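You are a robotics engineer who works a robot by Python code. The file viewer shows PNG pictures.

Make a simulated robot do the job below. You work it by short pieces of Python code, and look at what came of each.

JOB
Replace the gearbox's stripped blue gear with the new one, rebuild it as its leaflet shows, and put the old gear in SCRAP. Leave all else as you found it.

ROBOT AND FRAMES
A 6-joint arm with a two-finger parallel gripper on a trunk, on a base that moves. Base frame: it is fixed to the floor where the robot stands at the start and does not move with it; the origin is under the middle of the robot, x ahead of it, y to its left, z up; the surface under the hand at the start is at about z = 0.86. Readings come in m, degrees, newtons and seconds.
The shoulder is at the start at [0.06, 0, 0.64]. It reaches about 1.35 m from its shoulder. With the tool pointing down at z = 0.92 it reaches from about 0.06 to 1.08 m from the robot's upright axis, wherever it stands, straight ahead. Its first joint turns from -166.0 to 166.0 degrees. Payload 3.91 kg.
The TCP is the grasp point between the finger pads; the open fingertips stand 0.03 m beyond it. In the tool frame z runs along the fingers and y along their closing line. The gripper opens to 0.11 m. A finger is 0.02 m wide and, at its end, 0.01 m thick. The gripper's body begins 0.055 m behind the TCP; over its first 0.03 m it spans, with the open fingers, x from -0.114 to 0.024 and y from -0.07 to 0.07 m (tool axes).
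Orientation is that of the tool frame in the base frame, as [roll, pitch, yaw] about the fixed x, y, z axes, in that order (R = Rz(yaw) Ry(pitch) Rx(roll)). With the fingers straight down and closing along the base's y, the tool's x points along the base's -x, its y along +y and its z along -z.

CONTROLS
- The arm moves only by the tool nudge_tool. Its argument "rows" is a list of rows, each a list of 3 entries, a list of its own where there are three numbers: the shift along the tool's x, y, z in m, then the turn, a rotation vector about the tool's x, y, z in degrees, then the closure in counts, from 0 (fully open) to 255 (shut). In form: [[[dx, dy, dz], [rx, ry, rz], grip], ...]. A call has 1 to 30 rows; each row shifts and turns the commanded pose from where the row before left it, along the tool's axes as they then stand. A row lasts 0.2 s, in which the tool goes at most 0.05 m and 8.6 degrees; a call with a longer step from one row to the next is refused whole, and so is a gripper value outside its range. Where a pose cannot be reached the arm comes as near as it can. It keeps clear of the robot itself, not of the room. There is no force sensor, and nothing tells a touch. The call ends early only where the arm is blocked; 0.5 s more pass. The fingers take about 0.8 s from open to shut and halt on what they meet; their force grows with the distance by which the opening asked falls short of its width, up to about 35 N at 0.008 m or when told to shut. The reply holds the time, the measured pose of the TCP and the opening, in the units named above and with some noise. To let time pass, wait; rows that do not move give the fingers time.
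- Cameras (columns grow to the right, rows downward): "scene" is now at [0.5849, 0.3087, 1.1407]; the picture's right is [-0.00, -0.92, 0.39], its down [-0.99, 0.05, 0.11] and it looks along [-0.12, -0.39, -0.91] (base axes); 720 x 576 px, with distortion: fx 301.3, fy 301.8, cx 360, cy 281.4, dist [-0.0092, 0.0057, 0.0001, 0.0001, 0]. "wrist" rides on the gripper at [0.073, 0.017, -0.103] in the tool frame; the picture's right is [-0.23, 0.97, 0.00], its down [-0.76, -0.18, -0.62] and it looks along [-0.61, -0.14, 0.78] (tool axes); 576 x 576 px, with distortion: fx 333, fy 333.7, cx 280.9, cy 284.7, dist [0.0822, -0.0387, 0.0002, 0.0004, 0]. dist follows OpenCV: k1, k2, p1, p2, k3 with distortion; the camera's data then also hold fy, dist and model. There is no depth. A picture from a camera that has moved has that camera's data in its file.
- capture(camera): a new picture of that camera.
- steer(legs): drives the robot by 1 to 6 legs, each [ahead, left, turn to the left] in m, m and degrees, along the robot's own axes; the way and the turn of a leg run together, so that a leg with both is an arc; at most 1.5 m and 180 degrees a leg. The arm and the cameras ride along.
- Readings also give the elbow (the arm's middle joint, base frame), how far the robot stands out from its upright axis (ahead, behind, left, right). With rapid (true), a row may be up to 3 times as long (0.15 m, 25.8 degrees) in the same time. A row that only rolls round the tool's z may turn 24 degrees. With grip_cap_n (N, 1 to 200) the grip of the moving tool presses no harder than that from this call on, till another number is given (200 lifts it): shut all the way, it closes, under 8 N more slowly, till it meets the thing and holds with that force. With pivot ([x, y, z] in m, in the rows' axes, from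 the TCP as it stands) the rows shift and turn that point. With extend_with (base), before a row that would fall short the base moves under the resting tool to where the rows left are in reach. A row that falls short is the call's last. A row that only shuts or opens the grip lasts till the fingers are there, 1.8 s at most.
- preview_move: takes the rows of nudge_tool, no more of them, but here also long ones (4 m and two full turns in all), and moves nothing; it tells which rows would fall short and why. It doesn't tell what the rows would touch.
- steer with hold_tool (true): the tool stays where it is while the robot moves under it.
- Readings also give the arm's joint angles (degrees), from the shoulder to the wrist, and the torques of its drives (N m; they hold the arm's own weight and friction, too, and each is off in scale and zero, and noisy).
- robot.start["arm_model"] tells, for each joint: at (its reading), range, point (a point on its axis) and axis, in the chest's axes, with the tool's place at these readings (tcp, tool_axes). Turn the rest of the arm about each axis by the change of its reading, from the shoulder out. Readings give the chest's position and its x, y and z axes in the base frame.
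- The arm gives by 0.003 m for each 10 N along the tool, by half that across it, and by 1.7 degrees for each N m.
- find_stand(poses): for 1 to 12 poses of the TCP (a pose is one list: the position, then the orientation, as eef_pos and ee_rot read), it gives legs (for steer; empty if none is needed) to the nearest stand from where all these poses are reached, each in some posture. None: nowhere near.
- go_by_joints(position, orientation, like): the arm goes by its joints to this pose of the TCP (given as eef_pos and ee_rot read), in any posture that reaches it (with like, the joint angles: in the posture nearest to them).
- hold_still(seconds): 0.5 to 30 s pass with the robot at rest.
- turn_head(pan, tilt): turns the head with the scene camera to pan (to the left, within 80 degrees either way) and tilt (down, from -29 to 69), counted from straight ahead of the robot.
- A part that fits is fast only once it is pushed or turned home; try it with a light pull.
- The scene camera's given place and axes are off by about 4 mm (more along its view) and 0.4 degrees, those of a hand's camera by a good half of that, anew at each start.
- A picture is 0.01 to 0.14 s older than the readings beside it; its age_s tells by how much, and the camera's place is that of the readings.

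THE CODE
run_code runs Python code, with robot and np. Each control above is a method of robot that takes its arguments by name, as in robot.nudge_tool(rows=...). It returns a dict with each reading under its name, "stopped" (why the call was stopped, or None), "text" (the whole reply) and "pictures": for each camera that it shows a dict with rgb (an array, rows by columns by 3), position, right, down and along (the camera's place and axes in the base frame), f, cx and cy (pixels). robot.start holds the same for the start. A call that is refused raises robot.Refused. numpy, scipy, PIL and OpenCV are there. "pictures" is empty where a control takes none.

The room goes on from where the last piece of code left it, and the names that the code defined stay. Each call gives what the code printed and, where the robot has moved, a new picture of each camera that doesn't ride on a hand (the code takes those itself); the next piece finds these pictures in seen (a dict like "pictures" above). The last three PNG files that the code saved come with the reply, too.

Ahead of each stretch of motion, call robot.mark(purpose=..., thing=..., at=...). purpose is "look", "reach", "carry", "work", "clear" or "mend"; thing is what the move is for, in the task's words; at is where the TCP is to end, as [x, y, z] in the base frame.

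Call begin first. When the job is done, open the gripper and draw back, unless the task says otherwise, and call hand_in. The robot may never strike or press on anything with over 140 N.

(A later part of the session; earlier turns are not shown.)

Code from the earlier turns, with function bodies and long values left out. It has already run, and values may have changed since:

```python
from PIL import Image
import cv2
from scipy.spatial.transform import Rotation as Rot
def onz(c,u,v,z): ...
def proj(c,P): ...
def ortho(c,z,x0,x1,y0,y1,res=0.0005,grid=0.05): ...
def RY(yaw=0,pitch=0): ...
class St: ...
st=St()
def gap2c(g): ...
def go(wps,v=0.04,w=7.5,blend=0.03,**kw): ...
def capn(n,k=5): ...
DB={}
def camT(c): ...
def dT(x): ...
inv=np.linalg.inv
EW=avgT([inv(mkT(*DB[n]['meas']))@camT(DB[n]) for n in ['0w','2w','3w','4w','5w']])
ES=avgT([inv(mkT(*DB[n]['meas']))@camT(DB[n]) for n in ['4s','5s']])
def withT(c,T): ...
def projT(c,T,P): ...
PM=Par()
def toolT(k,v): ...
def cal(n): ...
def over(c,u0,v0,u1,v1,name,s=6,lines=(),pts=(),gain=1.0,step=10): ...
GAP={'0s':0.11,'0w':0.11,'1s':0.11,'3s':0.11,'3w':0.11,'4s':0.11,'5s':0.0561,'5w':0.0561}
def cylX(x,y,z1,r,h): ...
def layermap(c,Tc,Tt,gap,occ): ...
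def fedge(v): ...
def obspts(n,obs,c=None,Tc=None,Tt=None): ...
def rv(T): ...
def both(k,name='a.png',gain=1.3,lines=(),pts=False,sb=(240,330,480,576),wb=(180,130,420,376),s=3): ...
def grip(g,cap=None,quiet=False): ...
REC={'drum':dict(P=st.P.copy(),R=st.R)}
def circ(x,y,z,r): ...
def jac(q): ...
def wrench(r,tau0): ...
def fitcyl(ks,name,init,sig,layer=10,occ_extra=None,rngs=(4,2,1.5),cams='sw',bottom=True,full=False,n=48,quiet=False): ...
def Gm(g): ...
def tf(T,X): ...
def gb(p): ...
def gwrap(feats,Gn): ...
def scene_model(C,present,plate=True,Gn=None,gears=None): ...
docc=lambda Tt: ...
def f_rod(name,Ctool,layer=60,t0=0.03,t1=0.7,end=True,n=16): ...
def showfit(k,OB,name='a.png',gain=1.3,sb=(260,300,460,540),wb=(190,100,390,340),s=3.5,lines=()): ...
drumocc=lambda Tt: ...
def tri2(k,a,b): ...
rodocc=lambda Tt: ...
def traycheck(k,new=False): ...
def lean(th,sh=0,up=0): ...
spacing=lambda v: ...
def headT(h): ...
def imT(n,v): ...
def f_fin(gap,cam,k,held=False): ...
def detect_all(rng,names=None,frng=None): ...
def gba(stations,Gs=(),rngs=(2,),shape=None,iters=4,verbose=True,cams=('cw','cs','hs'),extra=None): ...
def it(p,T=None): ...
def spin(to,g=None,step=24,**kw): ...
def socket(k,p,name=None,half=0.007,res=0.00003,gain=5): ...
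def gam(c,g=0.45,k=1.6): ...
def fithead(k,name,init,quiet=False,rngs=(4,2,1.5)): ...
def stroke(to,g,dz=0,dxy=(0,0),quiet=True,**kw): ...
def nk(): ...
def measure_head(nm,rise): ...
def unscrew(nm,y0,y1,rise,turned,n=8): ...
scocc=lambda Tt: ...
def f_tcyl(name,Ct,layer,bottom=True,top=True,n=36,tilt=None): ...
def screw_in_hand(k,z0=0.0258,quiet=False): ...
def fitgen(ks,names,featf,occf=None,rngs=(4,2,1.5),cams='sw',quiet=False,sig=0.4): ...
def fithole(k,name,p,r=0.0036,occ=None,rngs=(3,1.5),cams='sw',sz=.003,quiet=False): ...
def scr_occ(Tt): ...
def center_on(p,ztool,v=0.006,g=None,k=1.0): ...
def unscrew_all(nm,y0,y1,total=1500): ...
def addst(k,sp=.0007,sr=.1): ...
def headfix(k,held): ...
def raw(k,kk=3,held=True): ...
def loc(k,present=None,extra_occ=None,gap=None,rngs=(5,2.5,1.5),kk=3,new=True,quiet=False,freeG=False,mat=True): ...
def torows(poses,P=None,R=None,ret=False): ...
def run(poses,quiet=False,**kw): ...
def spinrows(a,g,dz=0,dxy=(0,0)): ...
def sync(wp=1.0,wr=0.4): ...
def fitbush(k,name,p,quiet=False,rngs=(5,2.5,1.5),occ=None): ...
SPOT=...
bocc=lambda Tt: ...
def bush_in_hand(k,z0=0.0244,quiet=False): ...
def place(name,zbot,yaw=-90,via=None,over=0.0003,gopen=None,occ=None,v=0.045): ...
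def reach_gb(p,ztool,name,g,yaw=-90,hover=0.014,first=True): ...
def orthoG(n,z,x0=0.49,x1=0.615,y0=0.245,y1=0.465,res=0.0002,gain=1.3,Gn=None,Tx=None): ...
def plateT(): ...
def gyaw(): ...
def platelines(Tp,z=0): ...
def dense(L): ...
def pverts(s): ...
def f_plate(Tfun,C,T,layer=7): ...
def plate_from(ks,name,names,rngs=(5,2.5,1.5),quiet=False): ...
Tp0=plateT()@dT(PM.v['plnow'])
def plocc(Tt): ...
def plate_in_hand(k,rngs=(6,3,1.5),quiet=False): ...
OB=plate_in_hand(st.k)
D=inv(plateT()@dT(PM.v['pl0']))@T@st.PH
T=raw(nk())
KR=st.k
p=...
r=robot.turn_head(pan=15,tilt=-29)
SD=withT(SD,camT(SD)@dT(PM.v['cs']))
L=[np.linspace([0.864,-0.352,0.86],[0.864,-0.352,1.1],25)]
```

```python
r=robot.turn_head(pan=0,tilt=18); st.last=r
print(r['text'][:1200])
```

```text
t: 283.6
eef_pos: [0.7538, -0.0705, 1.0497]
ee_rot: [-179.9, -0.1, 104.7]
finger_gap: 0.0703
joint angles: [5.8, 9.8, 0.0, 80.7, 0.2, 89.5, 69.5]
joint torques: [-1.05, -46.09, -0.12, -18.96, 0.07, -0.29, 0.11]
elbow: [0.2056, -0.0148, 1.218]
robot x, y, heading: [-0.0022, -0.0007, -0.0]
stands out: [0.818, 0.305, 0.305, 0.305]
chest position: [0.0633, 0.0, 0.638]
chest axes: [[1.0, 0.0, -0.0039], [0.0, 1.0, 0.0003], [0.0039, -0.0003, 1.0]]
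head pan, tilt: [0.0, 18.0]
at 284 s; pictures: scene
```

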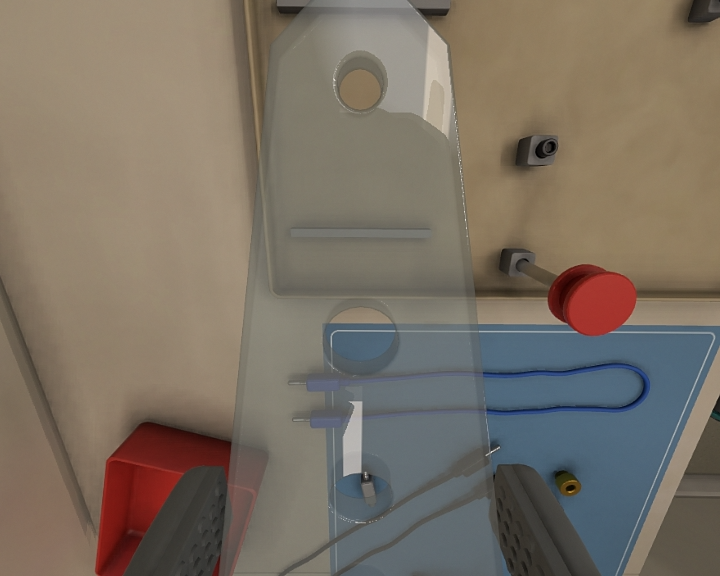

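```python
k=nk(); T=raw(k); print(k,np.round(T[:3,3],4),st.P,st.yaw,np.round(np.degrees(PM.v['hd'+k]),2))
OB=plate_in_hand(k); print(np.round(st.PH,4)); print(np.round(PM.v['pshape']*1000,1))
Image.fromarray(DB[k+'w']['rgb']).save('w.png')
print(np.round(ES,4)); print(np.round(EW,4))
print(REC.keys(), SPOT)
print({n:np.round(PM.v[n]*1000,2) for n in ['B1','B2','B3','SR','SF','SN','drum','pl0'] if n in PM.v})
print([n for n in PM.v if not (n[:2] in('st','hd','fg','im') and n[2:].rstrip('sw').isdigit())])
```

```text
94 [ 0.7544 -0.0704  1.0499] [ 0.75498331 -0.07003827  1.04997293] -75.4 [-0.02  0.02]
ph ['94'] [-0.09  0.01  0.06  1.   -7.79  0.59] sd [0.07 0.03 0.09 0.99 7.26 0.49] n 113 med 0.31
[[ 2.400e-03  9.999e-01 -1.440e-02 -1.150e-02]
 [ 9.992e-01 -2.900e-03 -4.030e-02 -4.000e-04]
 [-4.030e-02 -1.430e-02 -9.991e-01  2.170e-02]
 [ 0.000e+00  0.000e+00  0.000e+00  1.000e+00]]
[ 47.1  76.4  86.1  40.3  93.1  12.8 -87.4   6.  -93.7   5.2]
[[ 7.000e-04  9.515e-01  3.075e-01 -8.000e-02]
 [-1.000e+00  8.000e-04 -3.000e-04  1.000e-04]
 [-5.000e-04 -3.075e-01  9.515e-01 -3.540e-02]
 [ 0.000e+00  0.000e+00  0.000e+00  1.000e+00]]
[[-2.275e-01 -7.621e-01 -6.062e-01  7.380e-02]
 [ 9.738e-01 -1.781e-01 -1.416e-01  1.710e-02]
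 [-1.000e-04 -6.225e-01  7.826e-01 -1.024e-01]
 [ 0.000e+00  0.000e+00  0.000e+00  1.000e+00]]
dict_keys(['drum', 'drumHold', 'SR', 'HC', 'SF0', 'HD', 'newgear', 'SN0', 'HB', 'B3spot', 'B2spot', 'B1spot']) {'B3': array([0.515, 0.065]), 'B2': array([0.515, 0.1  ]), 'B1': array([0.515, 0.135]), 'green': array([0.555, 0.15 ]), 'orange': array([0.442, 0.14 ]), 'old': array([0.452, 0.05 ])}
{'B1': array([552.31, 393.14, 980.78,   9.87,   7.55]), 'B2': array([551.93, 352.99, 980.69,   9.93,   7.03]), 'B3': array([551.8, 312.8, 980.2,   9.9,   7.6]), 'SR': array([551.11, 270.16, 978.68,   4.8 ,   5.67]), 'SF': array([588.7 , 434.84, 978.64,   4.81,   5.54]), 'SN': array([516.79, 435.47, 978.67,   4.8 ,   5.66]), 'drum': array([551.52, 313.07, 998.09,  15.88,  14.81]), 'pl0': array([ 0.01, -0.  , -0.14, -0.48, -0.58, -0.91])}
['cw', 'cs', 'hs', 'pdrum', 'pB2', 'pB1', 'pSR', 'pSF', 'pSN', 'pc1', 'pc2', 'pc3', 'pc4', 'pm1', 'pm2', 'pm3', 'drum', 'B1', 'B2', 'SR', 'SF', 'SN', 'base', 'low', 'mat', 'fin', 'B3', 'G0', 'G1', 'B3w', 'rod', 'HA', 'HA2', 'HB', 'drumT', 'hh', 'sh', 'stip', 'HC', 'HD', 'hole', 'b', 'bh', 'pshape', 'pl0', 'plnow', 'ph']
at 284 s; pictures: w.png
```

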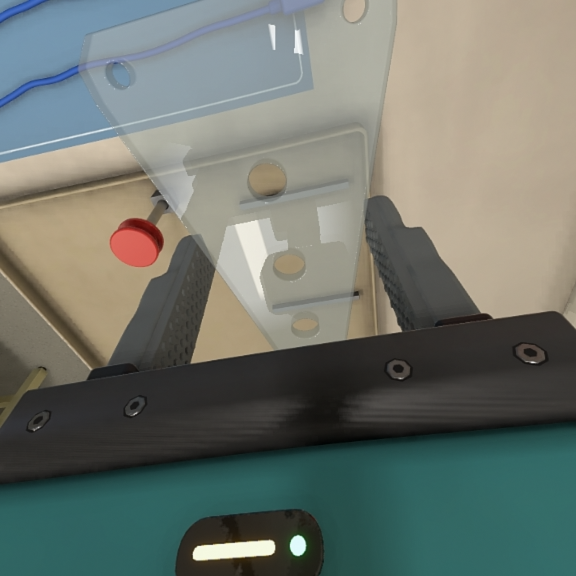

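```python
Tp=st.T@st.PH; V=pverts(PM.v['pshape'])
L1=tf(Tp,np.c_[np.r_[V,V[:1]],np.zeros(11)]); L2=tf(Tp,np.c_[np.r_[V,V[:1]],np.full(11,-.0052)])
def dens(L,n=20): return np.concatenate([a+np.linspace(0,1,n)[:,None]*(b-a) for a,b in zip(L[:-1],L[1:])])
def over2(c,lines,name=None,s=1.5,gain=1.2,box=None,pts=()):
    im=np.clip(c['rgb']*gain,0,255).astype(np.uint8); u0,v0,u1,v1=box or (0,0,im.shape[1],im.shape[0])
    o=cv2.resize(im[v0:v1,u0:u1],None,fx=s,fy=s,interpolation=cv2.INTER_CUBIC)
    for j,L in enumerate(lines):
        uv=proj(c,L); ok=(uv[:,0]>-2000); uv=(uv-[u0,v0]+0.5)*s-0.5
        for a,b,o1,o2 in zip(uv[:-1],uv[1:],ok[:-1],ok[1:]):
            if o1 and o2 and np.abs(np.r_[a,b]).max()<5000: cv2.line(o,tuple(np.round(a*16).astype(int).tolist()),tuple(np.round(b*16).astype(int).tolist()),[(0,255,0),(255,0,255),(255,255,0)][j%3],1,cv2.LINE_AA,4)
    if name: Image.fromarray(o).save(name)
    return o
over2(cal(k+'s'),[dens(L1),dens(L2)],'a.png'); over2(cal(k+'w'),[dens(L1),dens(L2)],'b.png',s=2,box=(0,0,576,400))
print(np.round(L1,4)); print(sorted(DB.keys())[-30:])
```

```text
[[ 0.7828  0.0043  1.0314]
 [ 0.7802  0.0137  1.0316]
 [ 0.7719  0.0188  1.0314]
 [ 0.694  -0.0019  1.0283]
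 [ 0.6893 -0.0104  1.0279]
 [ 0.6918 -0.0198  1.0277]
 [ 0.767  -0.1693  1.026 ]
 [ 0.7752 -0.1736  1.0262]
 [ 0.7868 -0.1705  1.0266]
 [ 0.7918 -0.1627  1.027 ]
 [ 0.7828  0.0043  1.0314]]
['82s', '82w', '83s', '83w', '84s', '84w', '85s', '85w', '86s', '86w', '87s', '87w', '88s', '88w', '89s', '89w', '8s', '8w', '90s', '90w', '91s', '91w', '92s', '92w', '93s', '93w', '94s', '94w', '9s', '9w']
at 284 s; pictures: a.png, b.png
```

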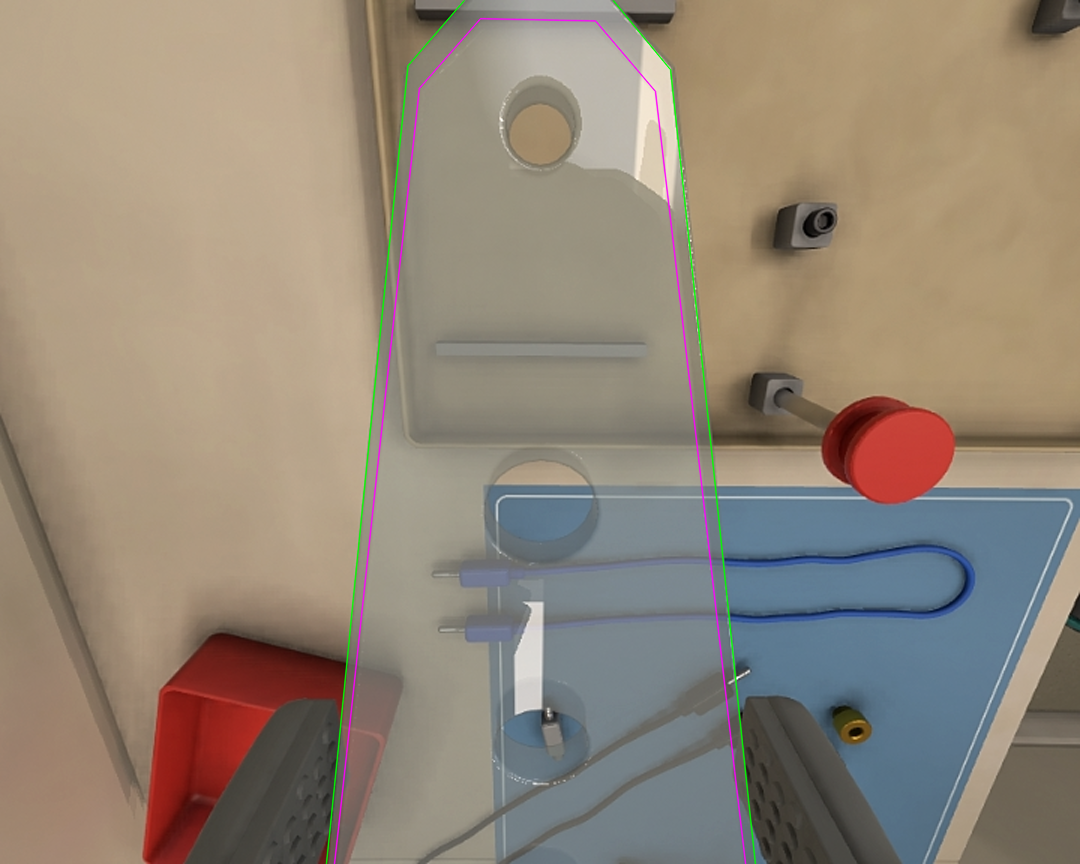

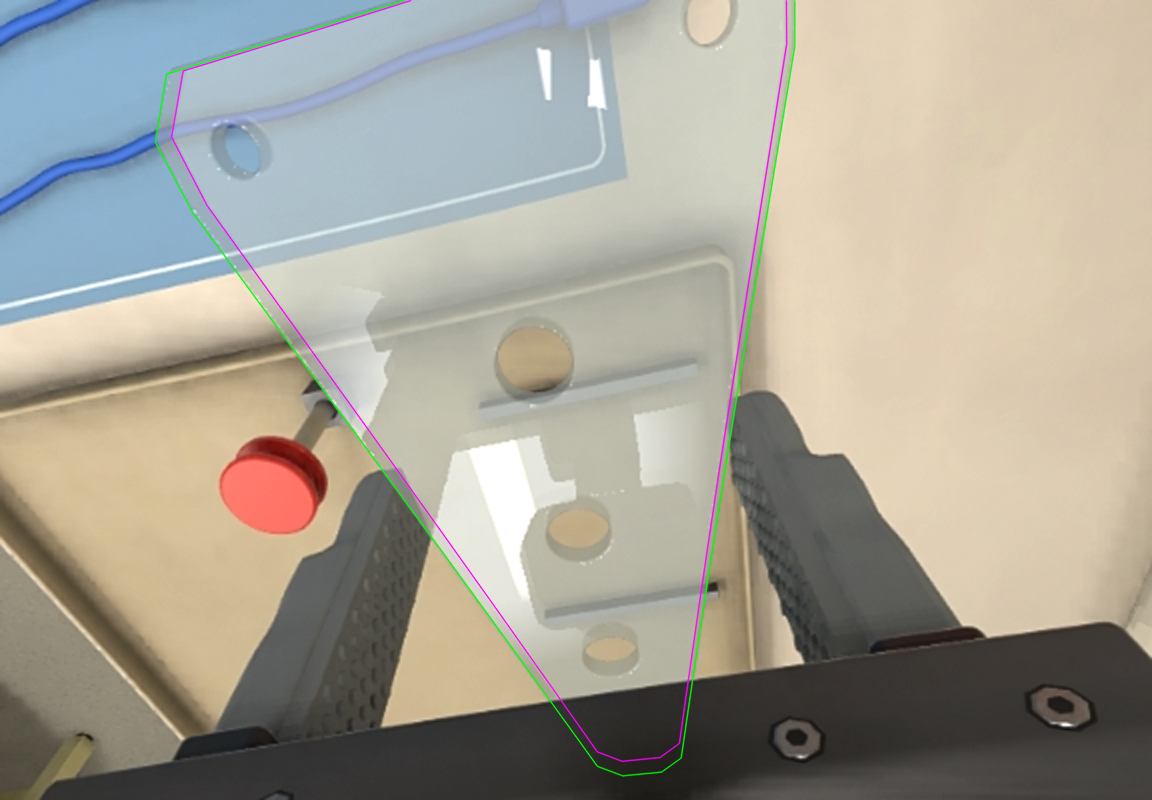

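```python
tgt=np.array([0.778,-0.172,0.896])
robot.mark(purpose='carry',thing='clear plate',at=tgt.tolist())
Rl=RY(-75.4)*Rot.from_rotvec([0.0403*0.7,-0.0144*0.7*0,0])
# check the sign of the levelling turn
for s in (1,-1):
    Rt=RY(-75.4)*Rot.from_rotvec([s*0.0403*0.8,0,0]); print(s,np.round((Rt.as_matrix()@st.PH[:3,:3])[:,2],4))
best=None
for a in np.linspace(-.05,.05,21):
    for b in np.linspace(-.03,.03,13):
        Rt=RY(-75.4)*Rot.from_rotvec([a,b,0]); n=(Rt.as_matrix()@st.PH[:3,:3])[:,2]; e=np.hypot(n[0],n[1])
        if best is None or e<best[0]: best=(e,a,b)
print(best)
Rl=RY(-75.4)*Rot.from_rotvec([best[1]*0.8,best[2]*0.8,0])
r=go([([0.776,-0.165,1.0],Rl,None),([0.778,-0.172,0.94],None,None),([0.778,-0.172,0.908],None,None)],v=[0.04,0.03,0.014],blend=[0.03,0.01]); tau0=r['joint torques']
k=nk(); T=raw(k); print(k,np.round(T[:3,3],4),np.round(np.degrees(PM.v['hd'+k]),2))
OB=plate_in_hand(k); Tp=st.T@st.PH; print(np.round(Tp,4))
Image.fromarray(DB[k+'w']['rgb']).save('w.png')
```

```text
1 [-0.0041 -0.016   0.9999]
-1 [-0.0665 -0.0322  0.9973]
(np.float64(0.0006345598948060492), np.float64(0.039999999999999994), np.float64(-0.015))
t 285.6 pos [ 0.778  -0.1702  0.9086] rot [-178.6, 0.4, 104.7] gap 0.0703 stopped None | meas-cmd mm [-0.   1.8  0.6] deg [ 0.4  -0.37  0.11]
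   q [13.1, 14.7, 0.0, 89.0, -1.1, 77.2, 62.4] tau [-0.69, -51.9, 0.53, -18.0, 0.05, -0.3, 0.0]
95 [ 0.7782 -0.1715  0.9081] [0.   0.03]
ph ['95'] [-0.19  0.06 -0.1  -2.51 -7.48  1.61] sd [0.07 0.03 0.09 1.03 7.33 0.48] n 118 med 0.27
[[ 0.9659 -0.2582 -0.02    0.78  ]
 [ 0.258   0.9661 -0.0097 -0.183 ]
 [ 0.0218  0.0043  0.9998  0.8863]
 [ 0.      0.      0.      1.    ]]
at 286 s; pictures: scene, w.png
```

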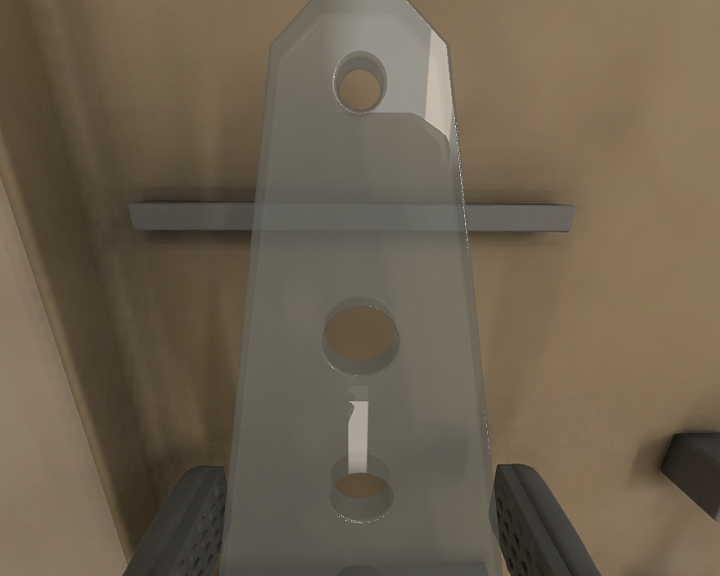

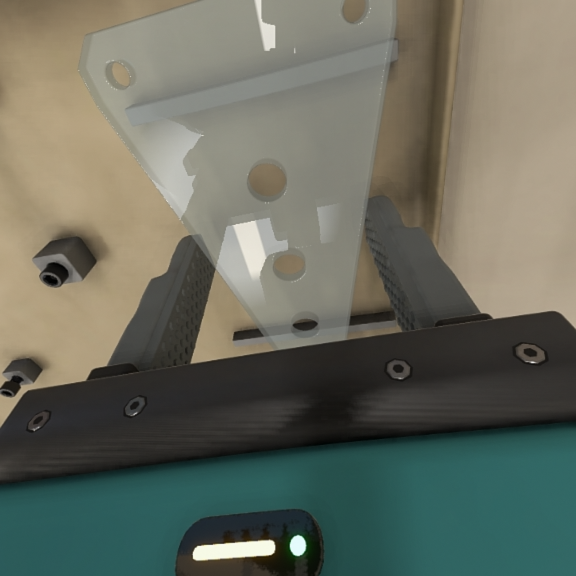

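```python
ims=[]
for kk in ['88','89','90','91','92','95']:
    c=DB[kk+'s']; print(kk,np.round(c['cmdP'],4),GAP.get(kk+'s'))
    im=np.clip(c['rgb'][280:576,200:520]*1.3,0,255).astype(np.uint8); im=cv2.resize(im,None,fx=1.5,fy=1.5); cv2.putText(im,kk,(5,20),0,0.7,(255,255,0),2); ims.append(im)
Image.fromarray(np.vstack([np.hstack(ims[:3]),np.hstack(ims[3:])])).save('a.png')
ims=[]
for kk in ['88','89','90','91','92','95']:
    c=DB[kk+'w']
    im=np.clip(c['rgb'][0:360,70:430]*1.1,0,255).astype(np.uint8); im=cv2.resize(im,None,fx=1.35,fy=1.35); cv2.putText(im,kk,(5,20),0,0.7,(255,255,0),2); ims.append(im)
Image.fromarray(np.vstack([np.hstack(ims[:3]),np.hstack(ims[3:])])).save('b.png')
```

```text
88 [0.515  0.135  0.9042] 0.0185
89 [0.5147 0.1345 0.8969] 0.0285
90 [0.5486 0.3625 1.02  ] 0.0847
91 [0.5484 0.3622 0.9952] 0.0784
92 [0.5484 0.3622 1.0012] 0.0703
95 [ 0.778 -0.172  0.908] 0.0703
at 286 s; pictures: a.png, b.png
```

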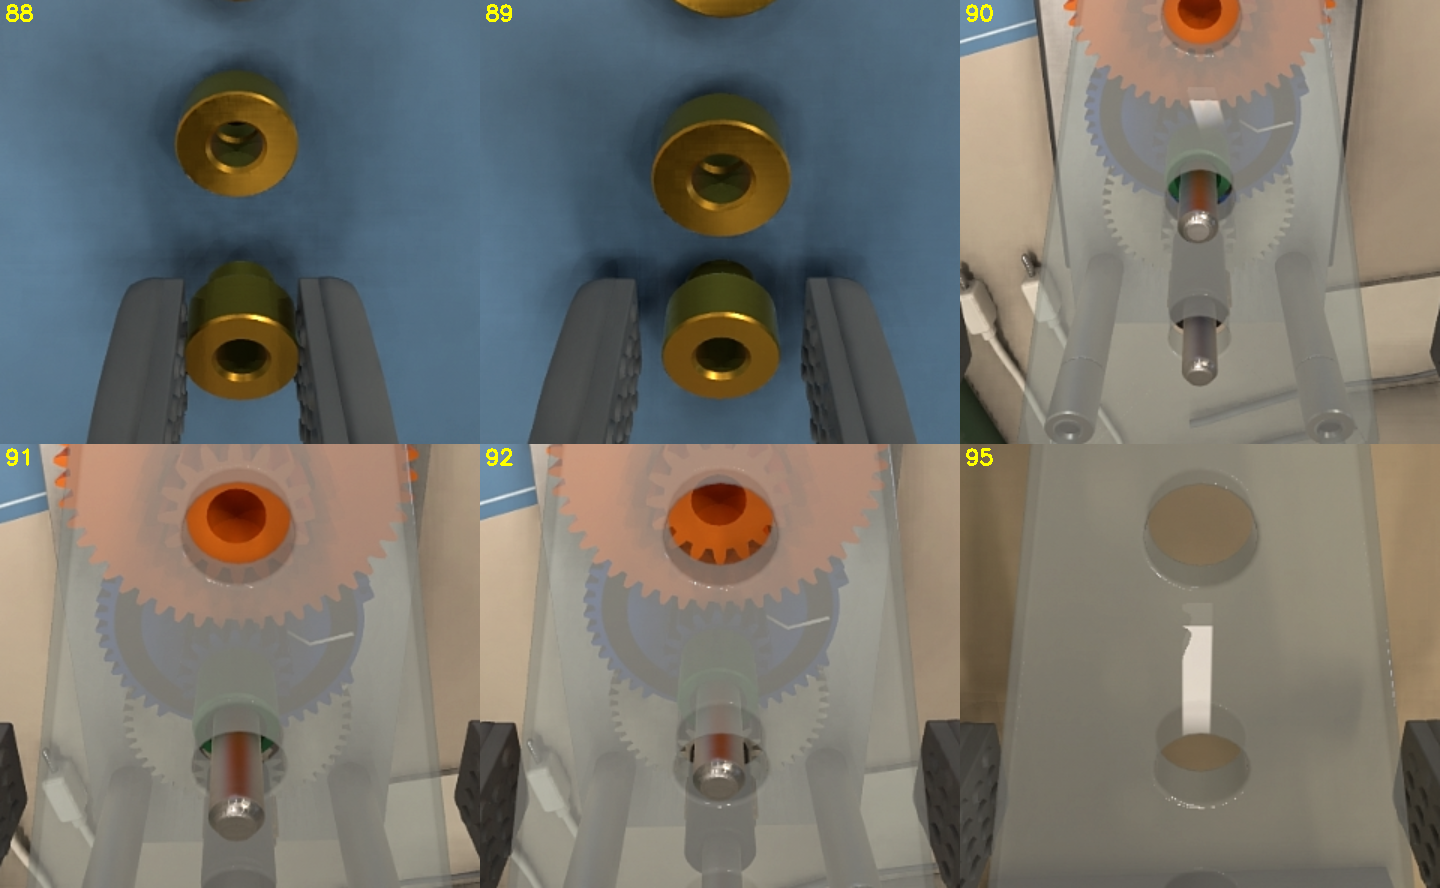

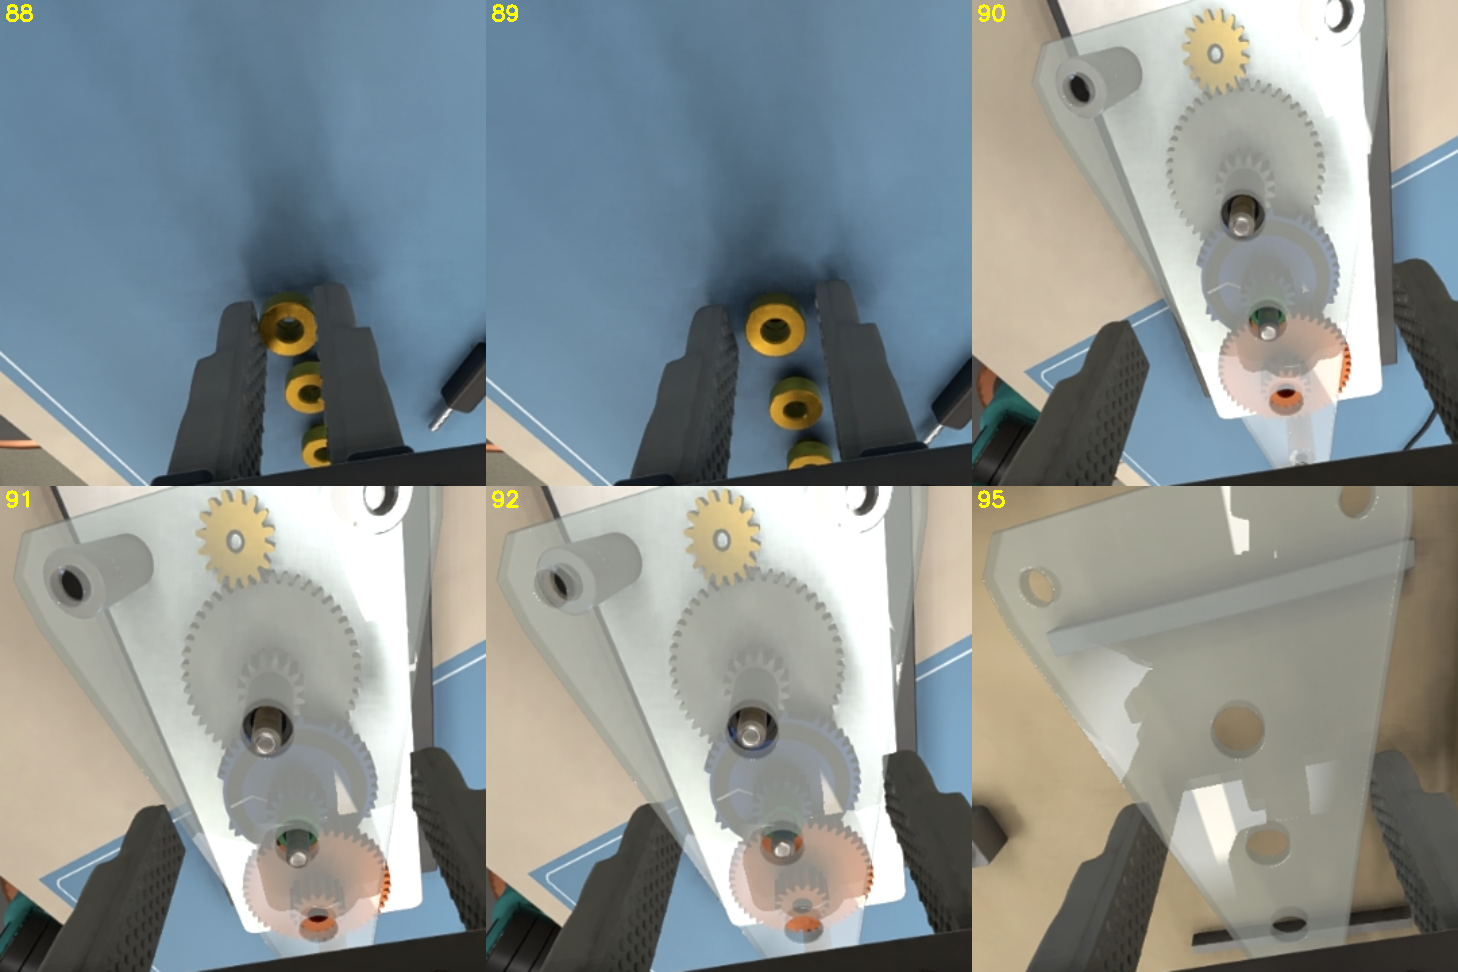

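```python
k='95'
a=over(cal(k+'s'),110,180,190,250,None,6,gain=1.5); b=over(cal(k+'s'),520,180,600,250,None,6,gain=1.5)
c=over(cal(k+'w'),215,305,275,357,None,8,gain=1.5); d=over(cal(k+'w'),355,290,415,342,None,8,gain=1.5)
Image.fromarray(np.hstack([a,b])).save('a.png'); Image.fromarray(np.hstack([c,d])).save('b.png')
c=over(cal(k+'w'),110,85,170,137,None,8,gain=1.3); d=over(cal(k+'w'),355,22,415,74,None,8,gain=1.3)
Image.fromarray(np.hstack([c,d])).save('c.png')
```

```text
at 286 s; pictures: a.png, b.png, c.png
```

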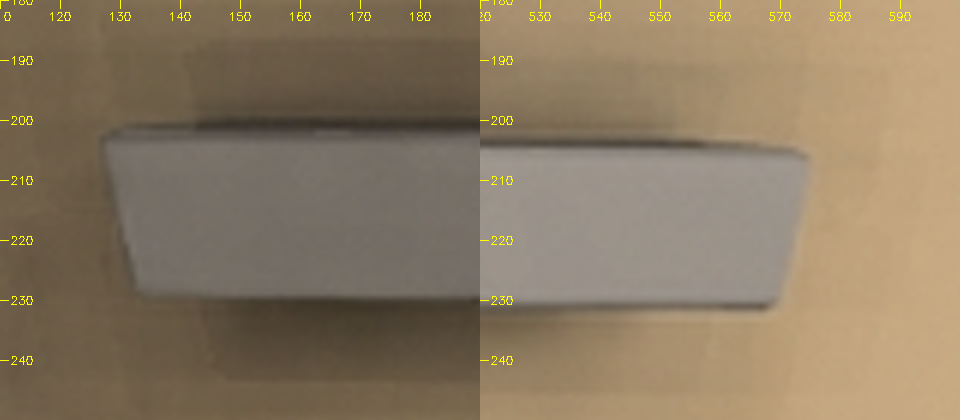

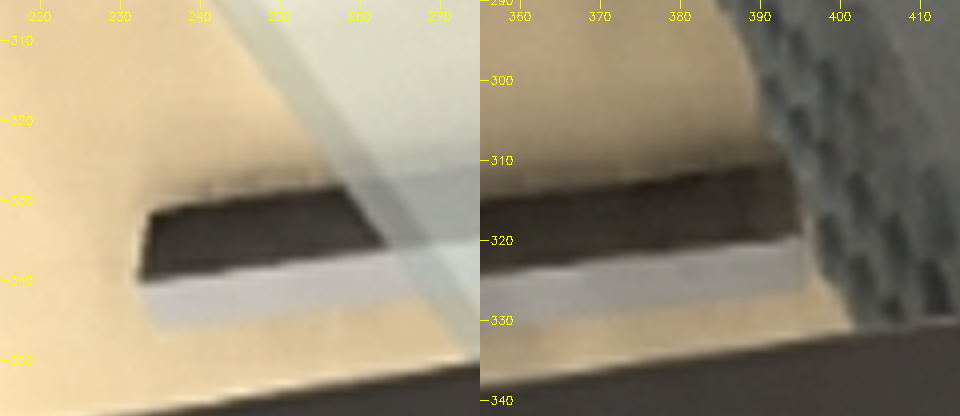

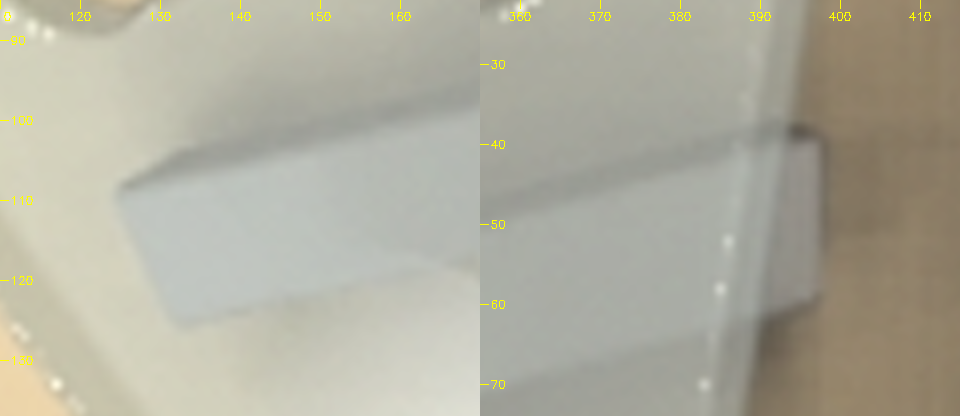

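```python
for a,b in [((569.3,230.6),(232.3,340.4)),((574.7,205.5),(235,346.3)),((132.8,229),(395.3,319.5)),((127.3,203),(395.6,326))]:
    p,res=tri2(k,a,b); print(np.round(p,4),res,it(p))
for uv in [(124.8,108.7),(132.5,126),(397.5,39.5),(397.3,59.5)]:
    print(np.round(onz(cal(k+'w'),*uv,0.8735),4))
print(np.round(onz(cal(k+'w'),233.7,331.5,0.863),4))
```

```text
[ 0.7487 -0.2512  0.8709] [0.0, 0.0] [-69.35 -47.8   38.97]
[ 0.75   -0.2566  0.8709] [0.0, 0.0] [-74.89 -47.83  38.97]
[ 0.8428 -0.2275  0.871 ] [0.0, 0.0] [-70.31  49.19  36.28]
[ 0.8442 -0.2328  0.8709] [0.0001, 0.0001] [-75.78  49.25  36.43]
[ 0.7186 -0.1245  0.8735]
[ 0.7198 -0.1301  0.8735]
[ 0.8108 -0.1016  0.8735]
[ 0.8121 -0.1067  0.8735]
[ 0.7485 -0.2518  0.863 ]
at 286 s; pictures: none, as the robot has not moved
```

```python
PH0=st.PH.copy(); PH0[:3,:3]=Rot.from_rotvec([0,0,0]).as_matrix()@np.array([[0,1,0],[1,0,0],[0,0,-1.]]); st.PH=PH0
z=st.P[2]+(0.8712+0.0270-st.T[2,3])
r=go([([st.P[0],st.P[1],z+0.004],RY(-75.4),None),([st.P[0],st.P[1],z],None,None)],v=[0.005,0.003],blend=0); print('touch',wrench(r,tau0))
k=nk(); T=raw(k); print(k,np.round(T[:3,3],4),np.round(st.rerr,2))
Image.fromarray(DB[k+'w']['rgb']).save('w.png')
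```

```text
t 286.7 pos [ 0.779  -0.1706  0.8991] rot [-180.0, -0.1, 104.7] gap 0.0703 stopped None | meas-cmd mm [0.9 1.3 1. ] deg [0.08 0.06 0.11]
   q [13.4, 14.5, 0.0, 90.3, 0.1, 75.0, 61.8] tau [-1.48, -51.1, -0.59, -17.93, 0.1, -0.45, 0.08]
touch [ 1.23  0.85 -0.63 -0.17  0.1  -0.08]
96 [ 0.7787 -0.1708  0.8985] [0.15 0.02 0.15]
at 287 s; pictures: scene, w.png
```

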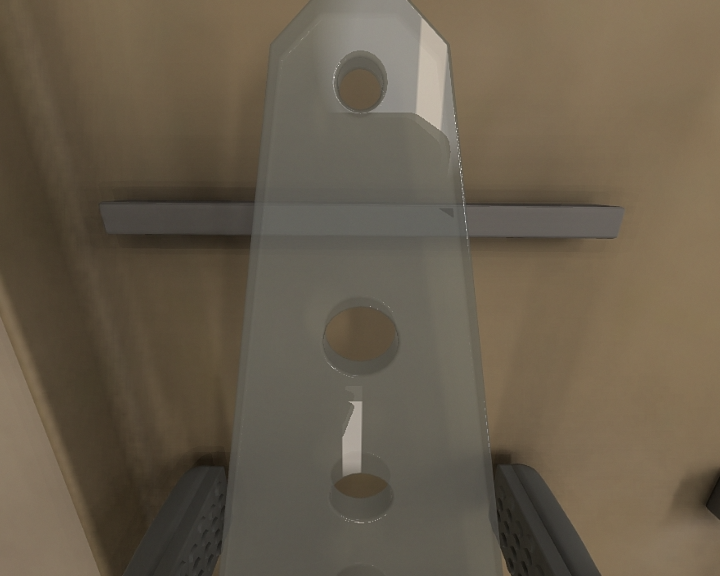

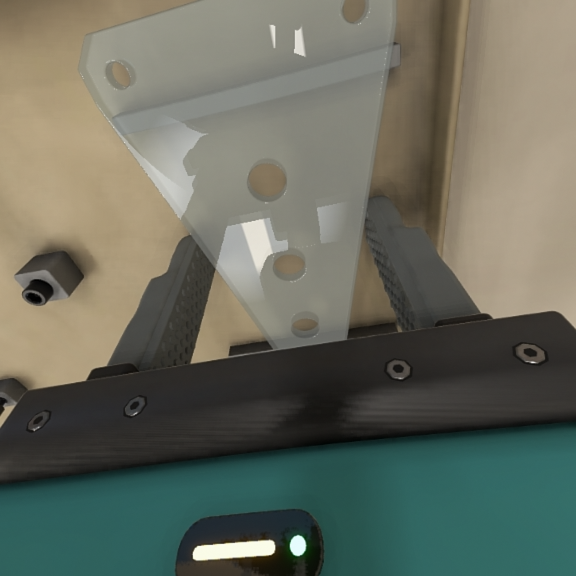

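```python
robot.mark(purpose='clear',thing='clear plate',at=[0.778,-0.172,0.96])
grip(gap2c(0.084),quiet=True)
k=nk(); T=raw(k,held=False); REC['plateRail']=dict(k=k,P=st.P.copy(),T=T.copy(),PH=st.PH.copy())
p=gb(PM.v['B3']); q=st.P.copy()
go([(q+[0,0,0.03],None,None),([q[0]-0.01,q[1]+0.02,1.0],None,None)],v=[0.025,0.045],blend=0.015,quiet=True) if False else None
robot.mark(purpose='reach',thing='orange gear',at=[float(p[0]),float(p[1]),0.984])
GG=gap2c(0.033)
r=go([(q+[0,0,0.035],None,None),([q[0]-0.01,q[1]+0.03,1.03],None,None),([p[0]+0.02,0.22,1.05],RY(-90),GG),([p[0],p[1],1.04],None,None),([p[0],p[1],1.005],None,None)],v=[0.025,0.045,0.048,0.04,0.014],blend=[0.015,0.04,0.04,0.015]); st.yaw=-90
T=loc(nk(),freeG=True,rngs=(6,3,1.5)); k=st.k
both(k,'a.png',sb=(200,200,520,576),wb=(150,0,450,350),s=2.4)
Image.fromarray(DB[REC['plateRail']['k']+'w']['rgb']).save('w.png')
```

```text
t 292.4 pos [0.5458 0.3114 1.0047] rot [179.8, 0.1, 89.9] gap 0.0338 stopped None | meas-cmd mm [-1.2  0.3 -0.3] deg [-0.12 -0.16 -0.09]
   q [-32.7, -2.0, 0.0, 99.0, -0.2, 82.8, 122.8] tau [-1.12, -29.36, 0.14, -17.99, 0.02, -0.23, 0.03]
98 tool [ 546.56  310.59 1006.08] true-cmd [-0.47 -0.53  1.08] [-0.06 -0.13 -0.08] n 302 med 0.08 bad 0.0 hd [0.04 0.08] fg [-0.07 -0.13] G [ -3.86  -1.95 -26.28]
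at 292 s; pictures: scene, a.png, w.png
```

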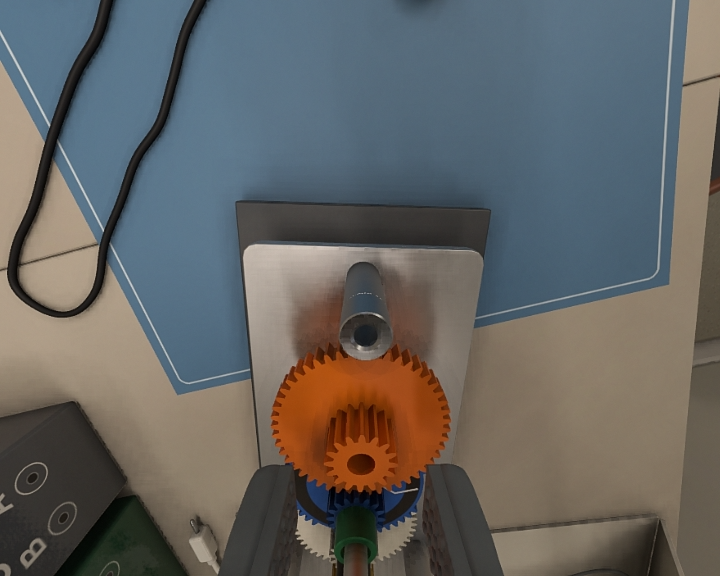

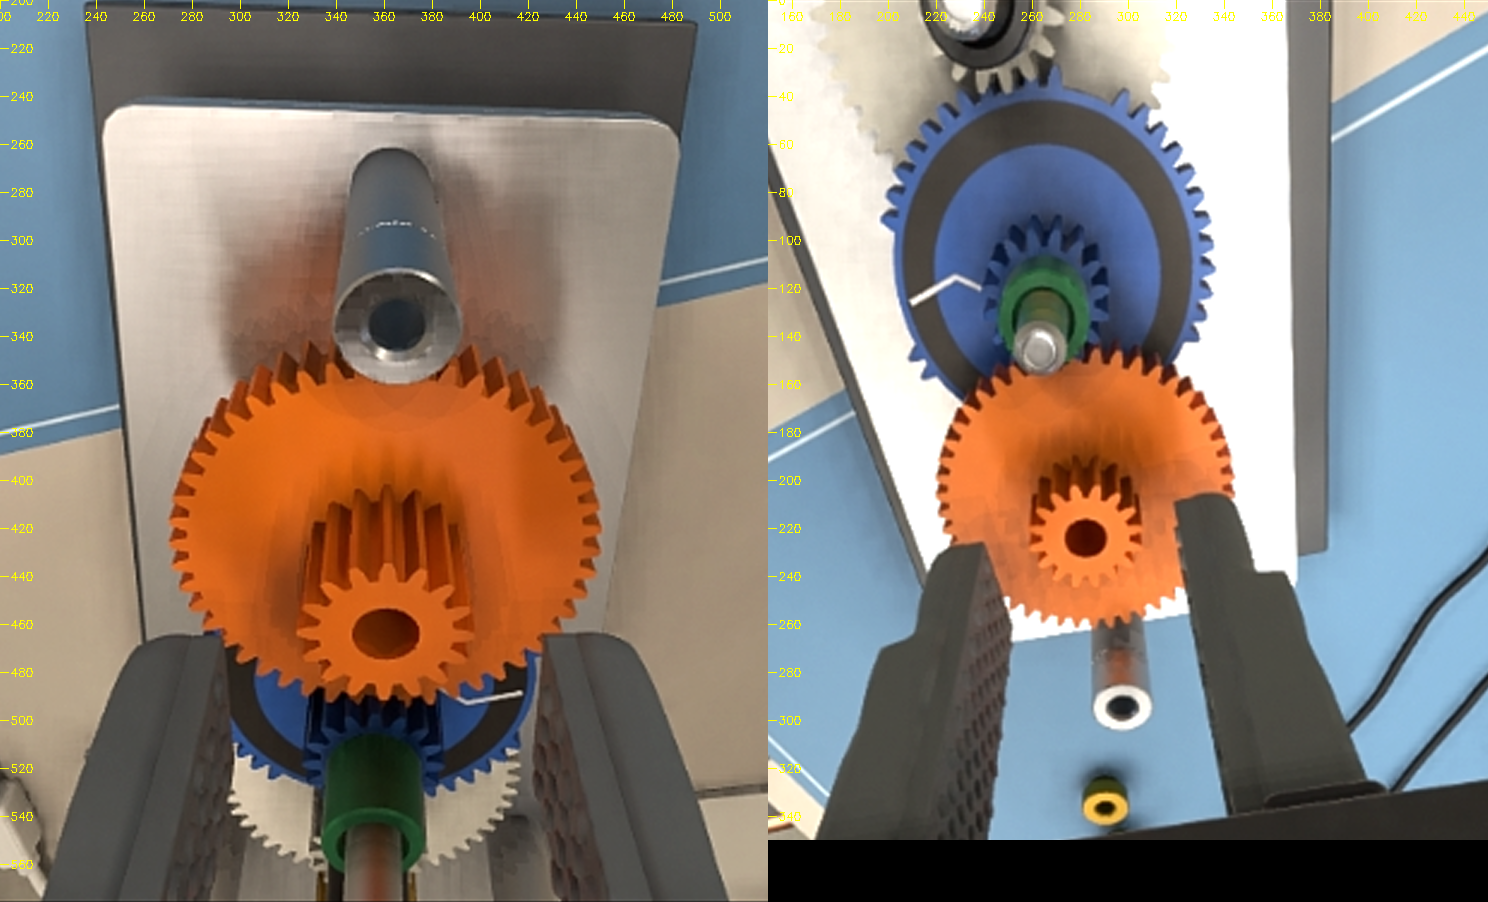

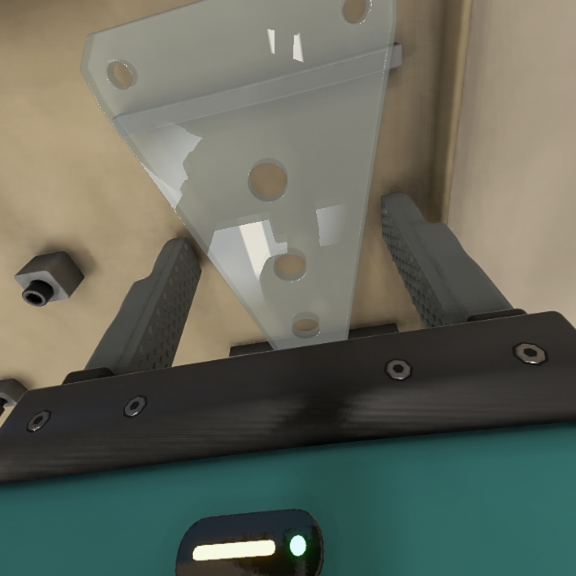

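```python
p=gb(PM.v['B3']); print('axis',np.round(p*1000,2))
OB=fithole(k,'obore',[p[0],p[1],0.966],r=0.0042,rngs=(5,2.5,1.5)); ob=PM.v['obore']; print(it(ob))
def orth(n,z,c,h,res,gain=1.2,lines=()):
    cc=dict(cal(n)); cc['rgb']=np.clip(cc['rgb']*gain,0,255).astype(np.uint8)
    im=ortho(cc,z,c[0]-h,c[0]+h,c[1]-h,c[1]+h,res=res,grid=None)
    for L in lines:
        uv=np.c_[(c[1]+h-L[:,1])/res,(c[0]+h-L[:,0])/res]; cv2.polylines(im,[np.round(uv*16).astype(np.int32)],False,(0,255,0),1,cv2.LINE_AA,4)
    return im
a=orth(k+'s',ob[2],ob,0.014,0.00004,lines=[circ(*ob[:3],0.01125),circ(*ob[:3],0.00844)]); b=orth(k+'w',ob[2],ob,0.014,0.00004,lines=[circ(*ob[:3],0.01125),circ(*ob[:3],0.00844)])
Image.fromarray(np.hstack([a,b])).save('a.png')
a=orth(k+'s',0.950,ob,0.035,0.0001,lines=[circ(*ob[:3],0.03125)]); b=orth(k+'w',0.950,ob,0.035,0.0001,lines=[circ(*ob[:3],0.03125)])
Image.fromarray(np.hstack([a,b])).save('b.png')
```

```text
axis [546.89 310.87 980.2 ]
obore ['98'] [546.33 311.6  965.98   4.2    0.  ] sd [0.03 0.04 0.04 0.02 0.01] n 60 med 0.1
[ 1.05 -0.34 40.1 ]
at 292 s; pictures: a.png, b.png
```

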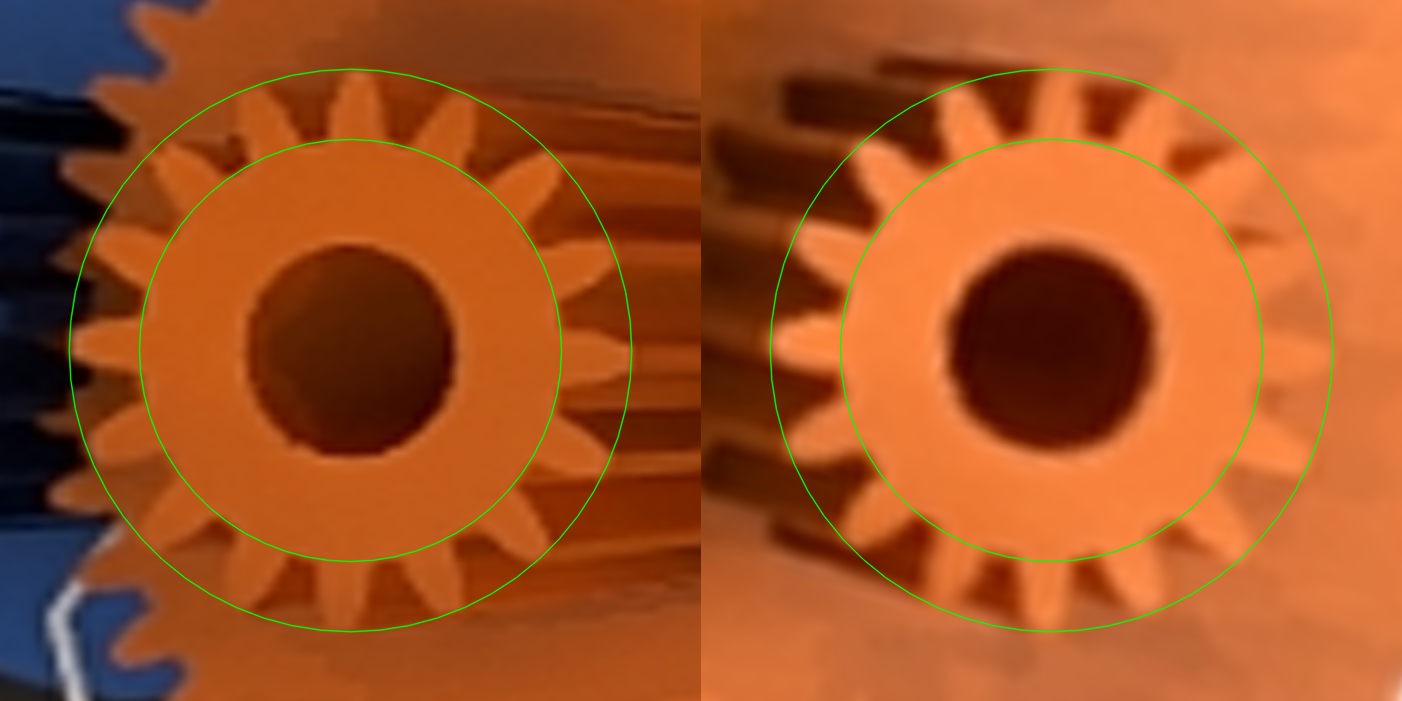

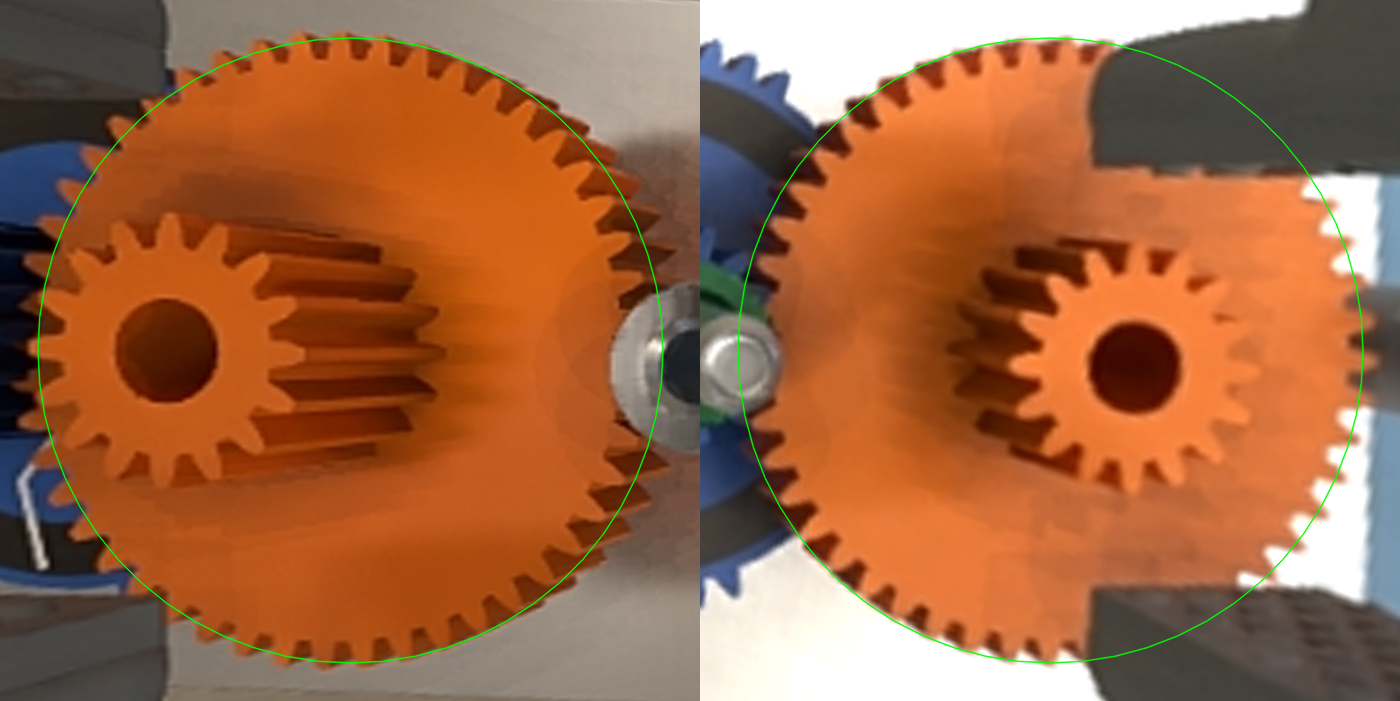

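```python
MOD=0.00125
def psi(N,r,dt=0.):
    rp=MOD*N/2; rb=rp*np.cos(np.radians(20)); iv=lambda a: np.tan(a)-a
    return np.pi/(2*N)+dt/(2*rp)+iv(np.radians(20))-iv(np.arccos(np.minimum(rb/r,1)))
def gearpts(p,N,t,sg):
    "p: x,y,z,phase,dt ; t: tooth index + fraction (radius)"
    i=np.floor(t); r=MOD*N/2+(t-i-0.5)*2*MOD; a=p[3]+i*2*np.pi/N+sg*psi(N,r,p[4])
    return np.c_[p[0]+r*np.cos(a),p[1]+r*np.sin(a),np.full(len(t),p[2])]
def gearline(p,N):
    rp=MOD*N/2; rs=np.linspace(rp-1.25*MOD,rp+MOD,6); out=[]
    for i in range(N):
        a0=p[3]+i*2*np.pi/N
        for sg,R in ((-1,rs),(1,rs[::-1])):
            a=a0+sg*psi(N,R,p[4]); out.append(np.c_[p[0]+R*np.cos(a),p[1]+R*np.sin(a),np.full(6,p[2])])
    X=np.concatenate(out); return np.r_[X,X[:1]]
def f_gear(name,N,layer,tool=False,fr=(0.3,0.55,0.8),teeth=None):
    I=np.arange(N) if teeth is None else np.array(teeth); t=(I[:,None]+np.array(fr)).ravel()
    return [(name,lambda v,T,t,sg=sg: (tf(T,gearpts(v[name],N,t,sg)) if tool else gearpts(v[name],N,t,sg)),t,layer) for sg in (-1,1)]
def phase0(k,p,N,tool=False,occ=None,cams='sw',layer=10):
    "tooth phase from how like the gear's body the pitch circle looks"
    acc=0
    for c in cams:
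        n=k+c; Tc=imT(n,PM.v); Tt=toolT(k,PM.v); a=np.linspace(0,2*np.pi,N*16,endpoint=False); Lm=layermap(DB[n],Tc,Tt,GAP[n],occ(Tt) if occ else [])
        def smp(r):
            X=np.c_[p[0]+r*np.cos(a),p[1]+r*np.sin(a),np.full(len(a),p[2])]; X=tf(Tt,X) if tool else X
            uv=projT(DB[n],Tc,X).astype(np.float32); ii=np.clip(np.round(uv).astype(int),0,[Lm.shape[1]-1,Lm.shape[0]-1])
            ok=(uv[:,0]>1)&(uv[:,0]<Lm.shape[1]-2)&(uv[:,1]>1)&(uv[:,1]<Lm.shape[0]-2)&(Lm[ii[:,1],ii[:,0]]<=layer)
            return cv2.remap(DB[n]['rgb'].astype(np.float32),uv[None,:,0],uv[None,:,1],cv2.INTER_LINEAR)[0],ok
        A,o1=smp(MOD*N/2); B,o2=smp(MOD*N/2-0.0026); d=-np.minimum(np.linalg.norm(A-B,axis=1),60); ok=(o1&o2).reshape(N,16).all(1)
        d=d.reshape(N,16); d=(d-d.mean(1,keepdims=True))[ok]; acc=acc+(d*np.exp(1j*2*np.pi*np.arange(16)/16)).sum()
    return np.angle(acc)/N
def fitgear(k,name,p,N,tool=False,occ=None,cams='sw',sig=(.001,.001,.001),layer=10,ph=None,quiet=False,dt=-0.0001,rngs=(2,1.5,1.2),teeth=None):
    ph=phase0(k,p,N,tool,occ,cams,layer) if ph is None else ph
    PM.add(name,[*p[:3],ph,dt],[*sig,0.6/N,.0003])
    OB=fitgen([k],[name],lambda C,Tt,c: f_gear(name,N,layer,tool,teeth=teeth),occ,rngs=rngs,cams=cams,quiet=True)
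    g=PM.v[name]
    if not quiet: print(name,k,np.round(g[:3]*1000,2),'phase deg',round(float(np.degrees(g[3])),2),'(init',round(float(np.degrees(ph)),2),') dt',round(g[4]*1000,2),'sd',np.round(PM.sd[name]*[1000,1000,1000,57.3,1000],2),st.fit)
    return OB
fitgear(k,'opin',ob,16)
hubocc=lambda p,h: (cylX(p[0],p[1],p[2],0.0116,h),20)
pSR=gb(PM.v['SR']); pB2=gb(PM.v['B2']); pB1=gb(PM.v['B1'])
occ=lambda Tt:[hubocc(ob,0.0145),(cylX(pSR[0],pSR[1],0.968,0.0065,0.05),20),(cylX(pB2[0],pB2[1],0.981,0.0045,0.02),20),(cylX(pB2[0],pB2[1],0.967,0.0075,0.012),20)]
OB=fitgear(k,'owh',[ob[0],ob[1],0.9515],48,occ=occ)
L=[gearline(PM.v['opin'],16),gearline(PM.v['owh'],48)]
a=over2(cal(k+'s'),L,s=4,box=(262,330,458,505)); b=over2(cal(k+'w'),L,s=5,box=(212,132,352,272))
Image.fromarray(np.hstack([a,b])).save('a.png')
```

```text
opin 98 [546.33 311.62 965.97] phase deg -1.72 (init -1.79 ) dt -0.09 sd [0.02 0.02 0.02 0.07 0.03] (192, 0.09991321634767852)
owh 98 [546.36 311.62 951.96] phase deg -1.7 (init -1.67 ) dt -0.1 sd [0.01 0.02 0.02 0.02 0.02] (370, 0.11935785698563088)
at 292 s; pictures: a.png
```

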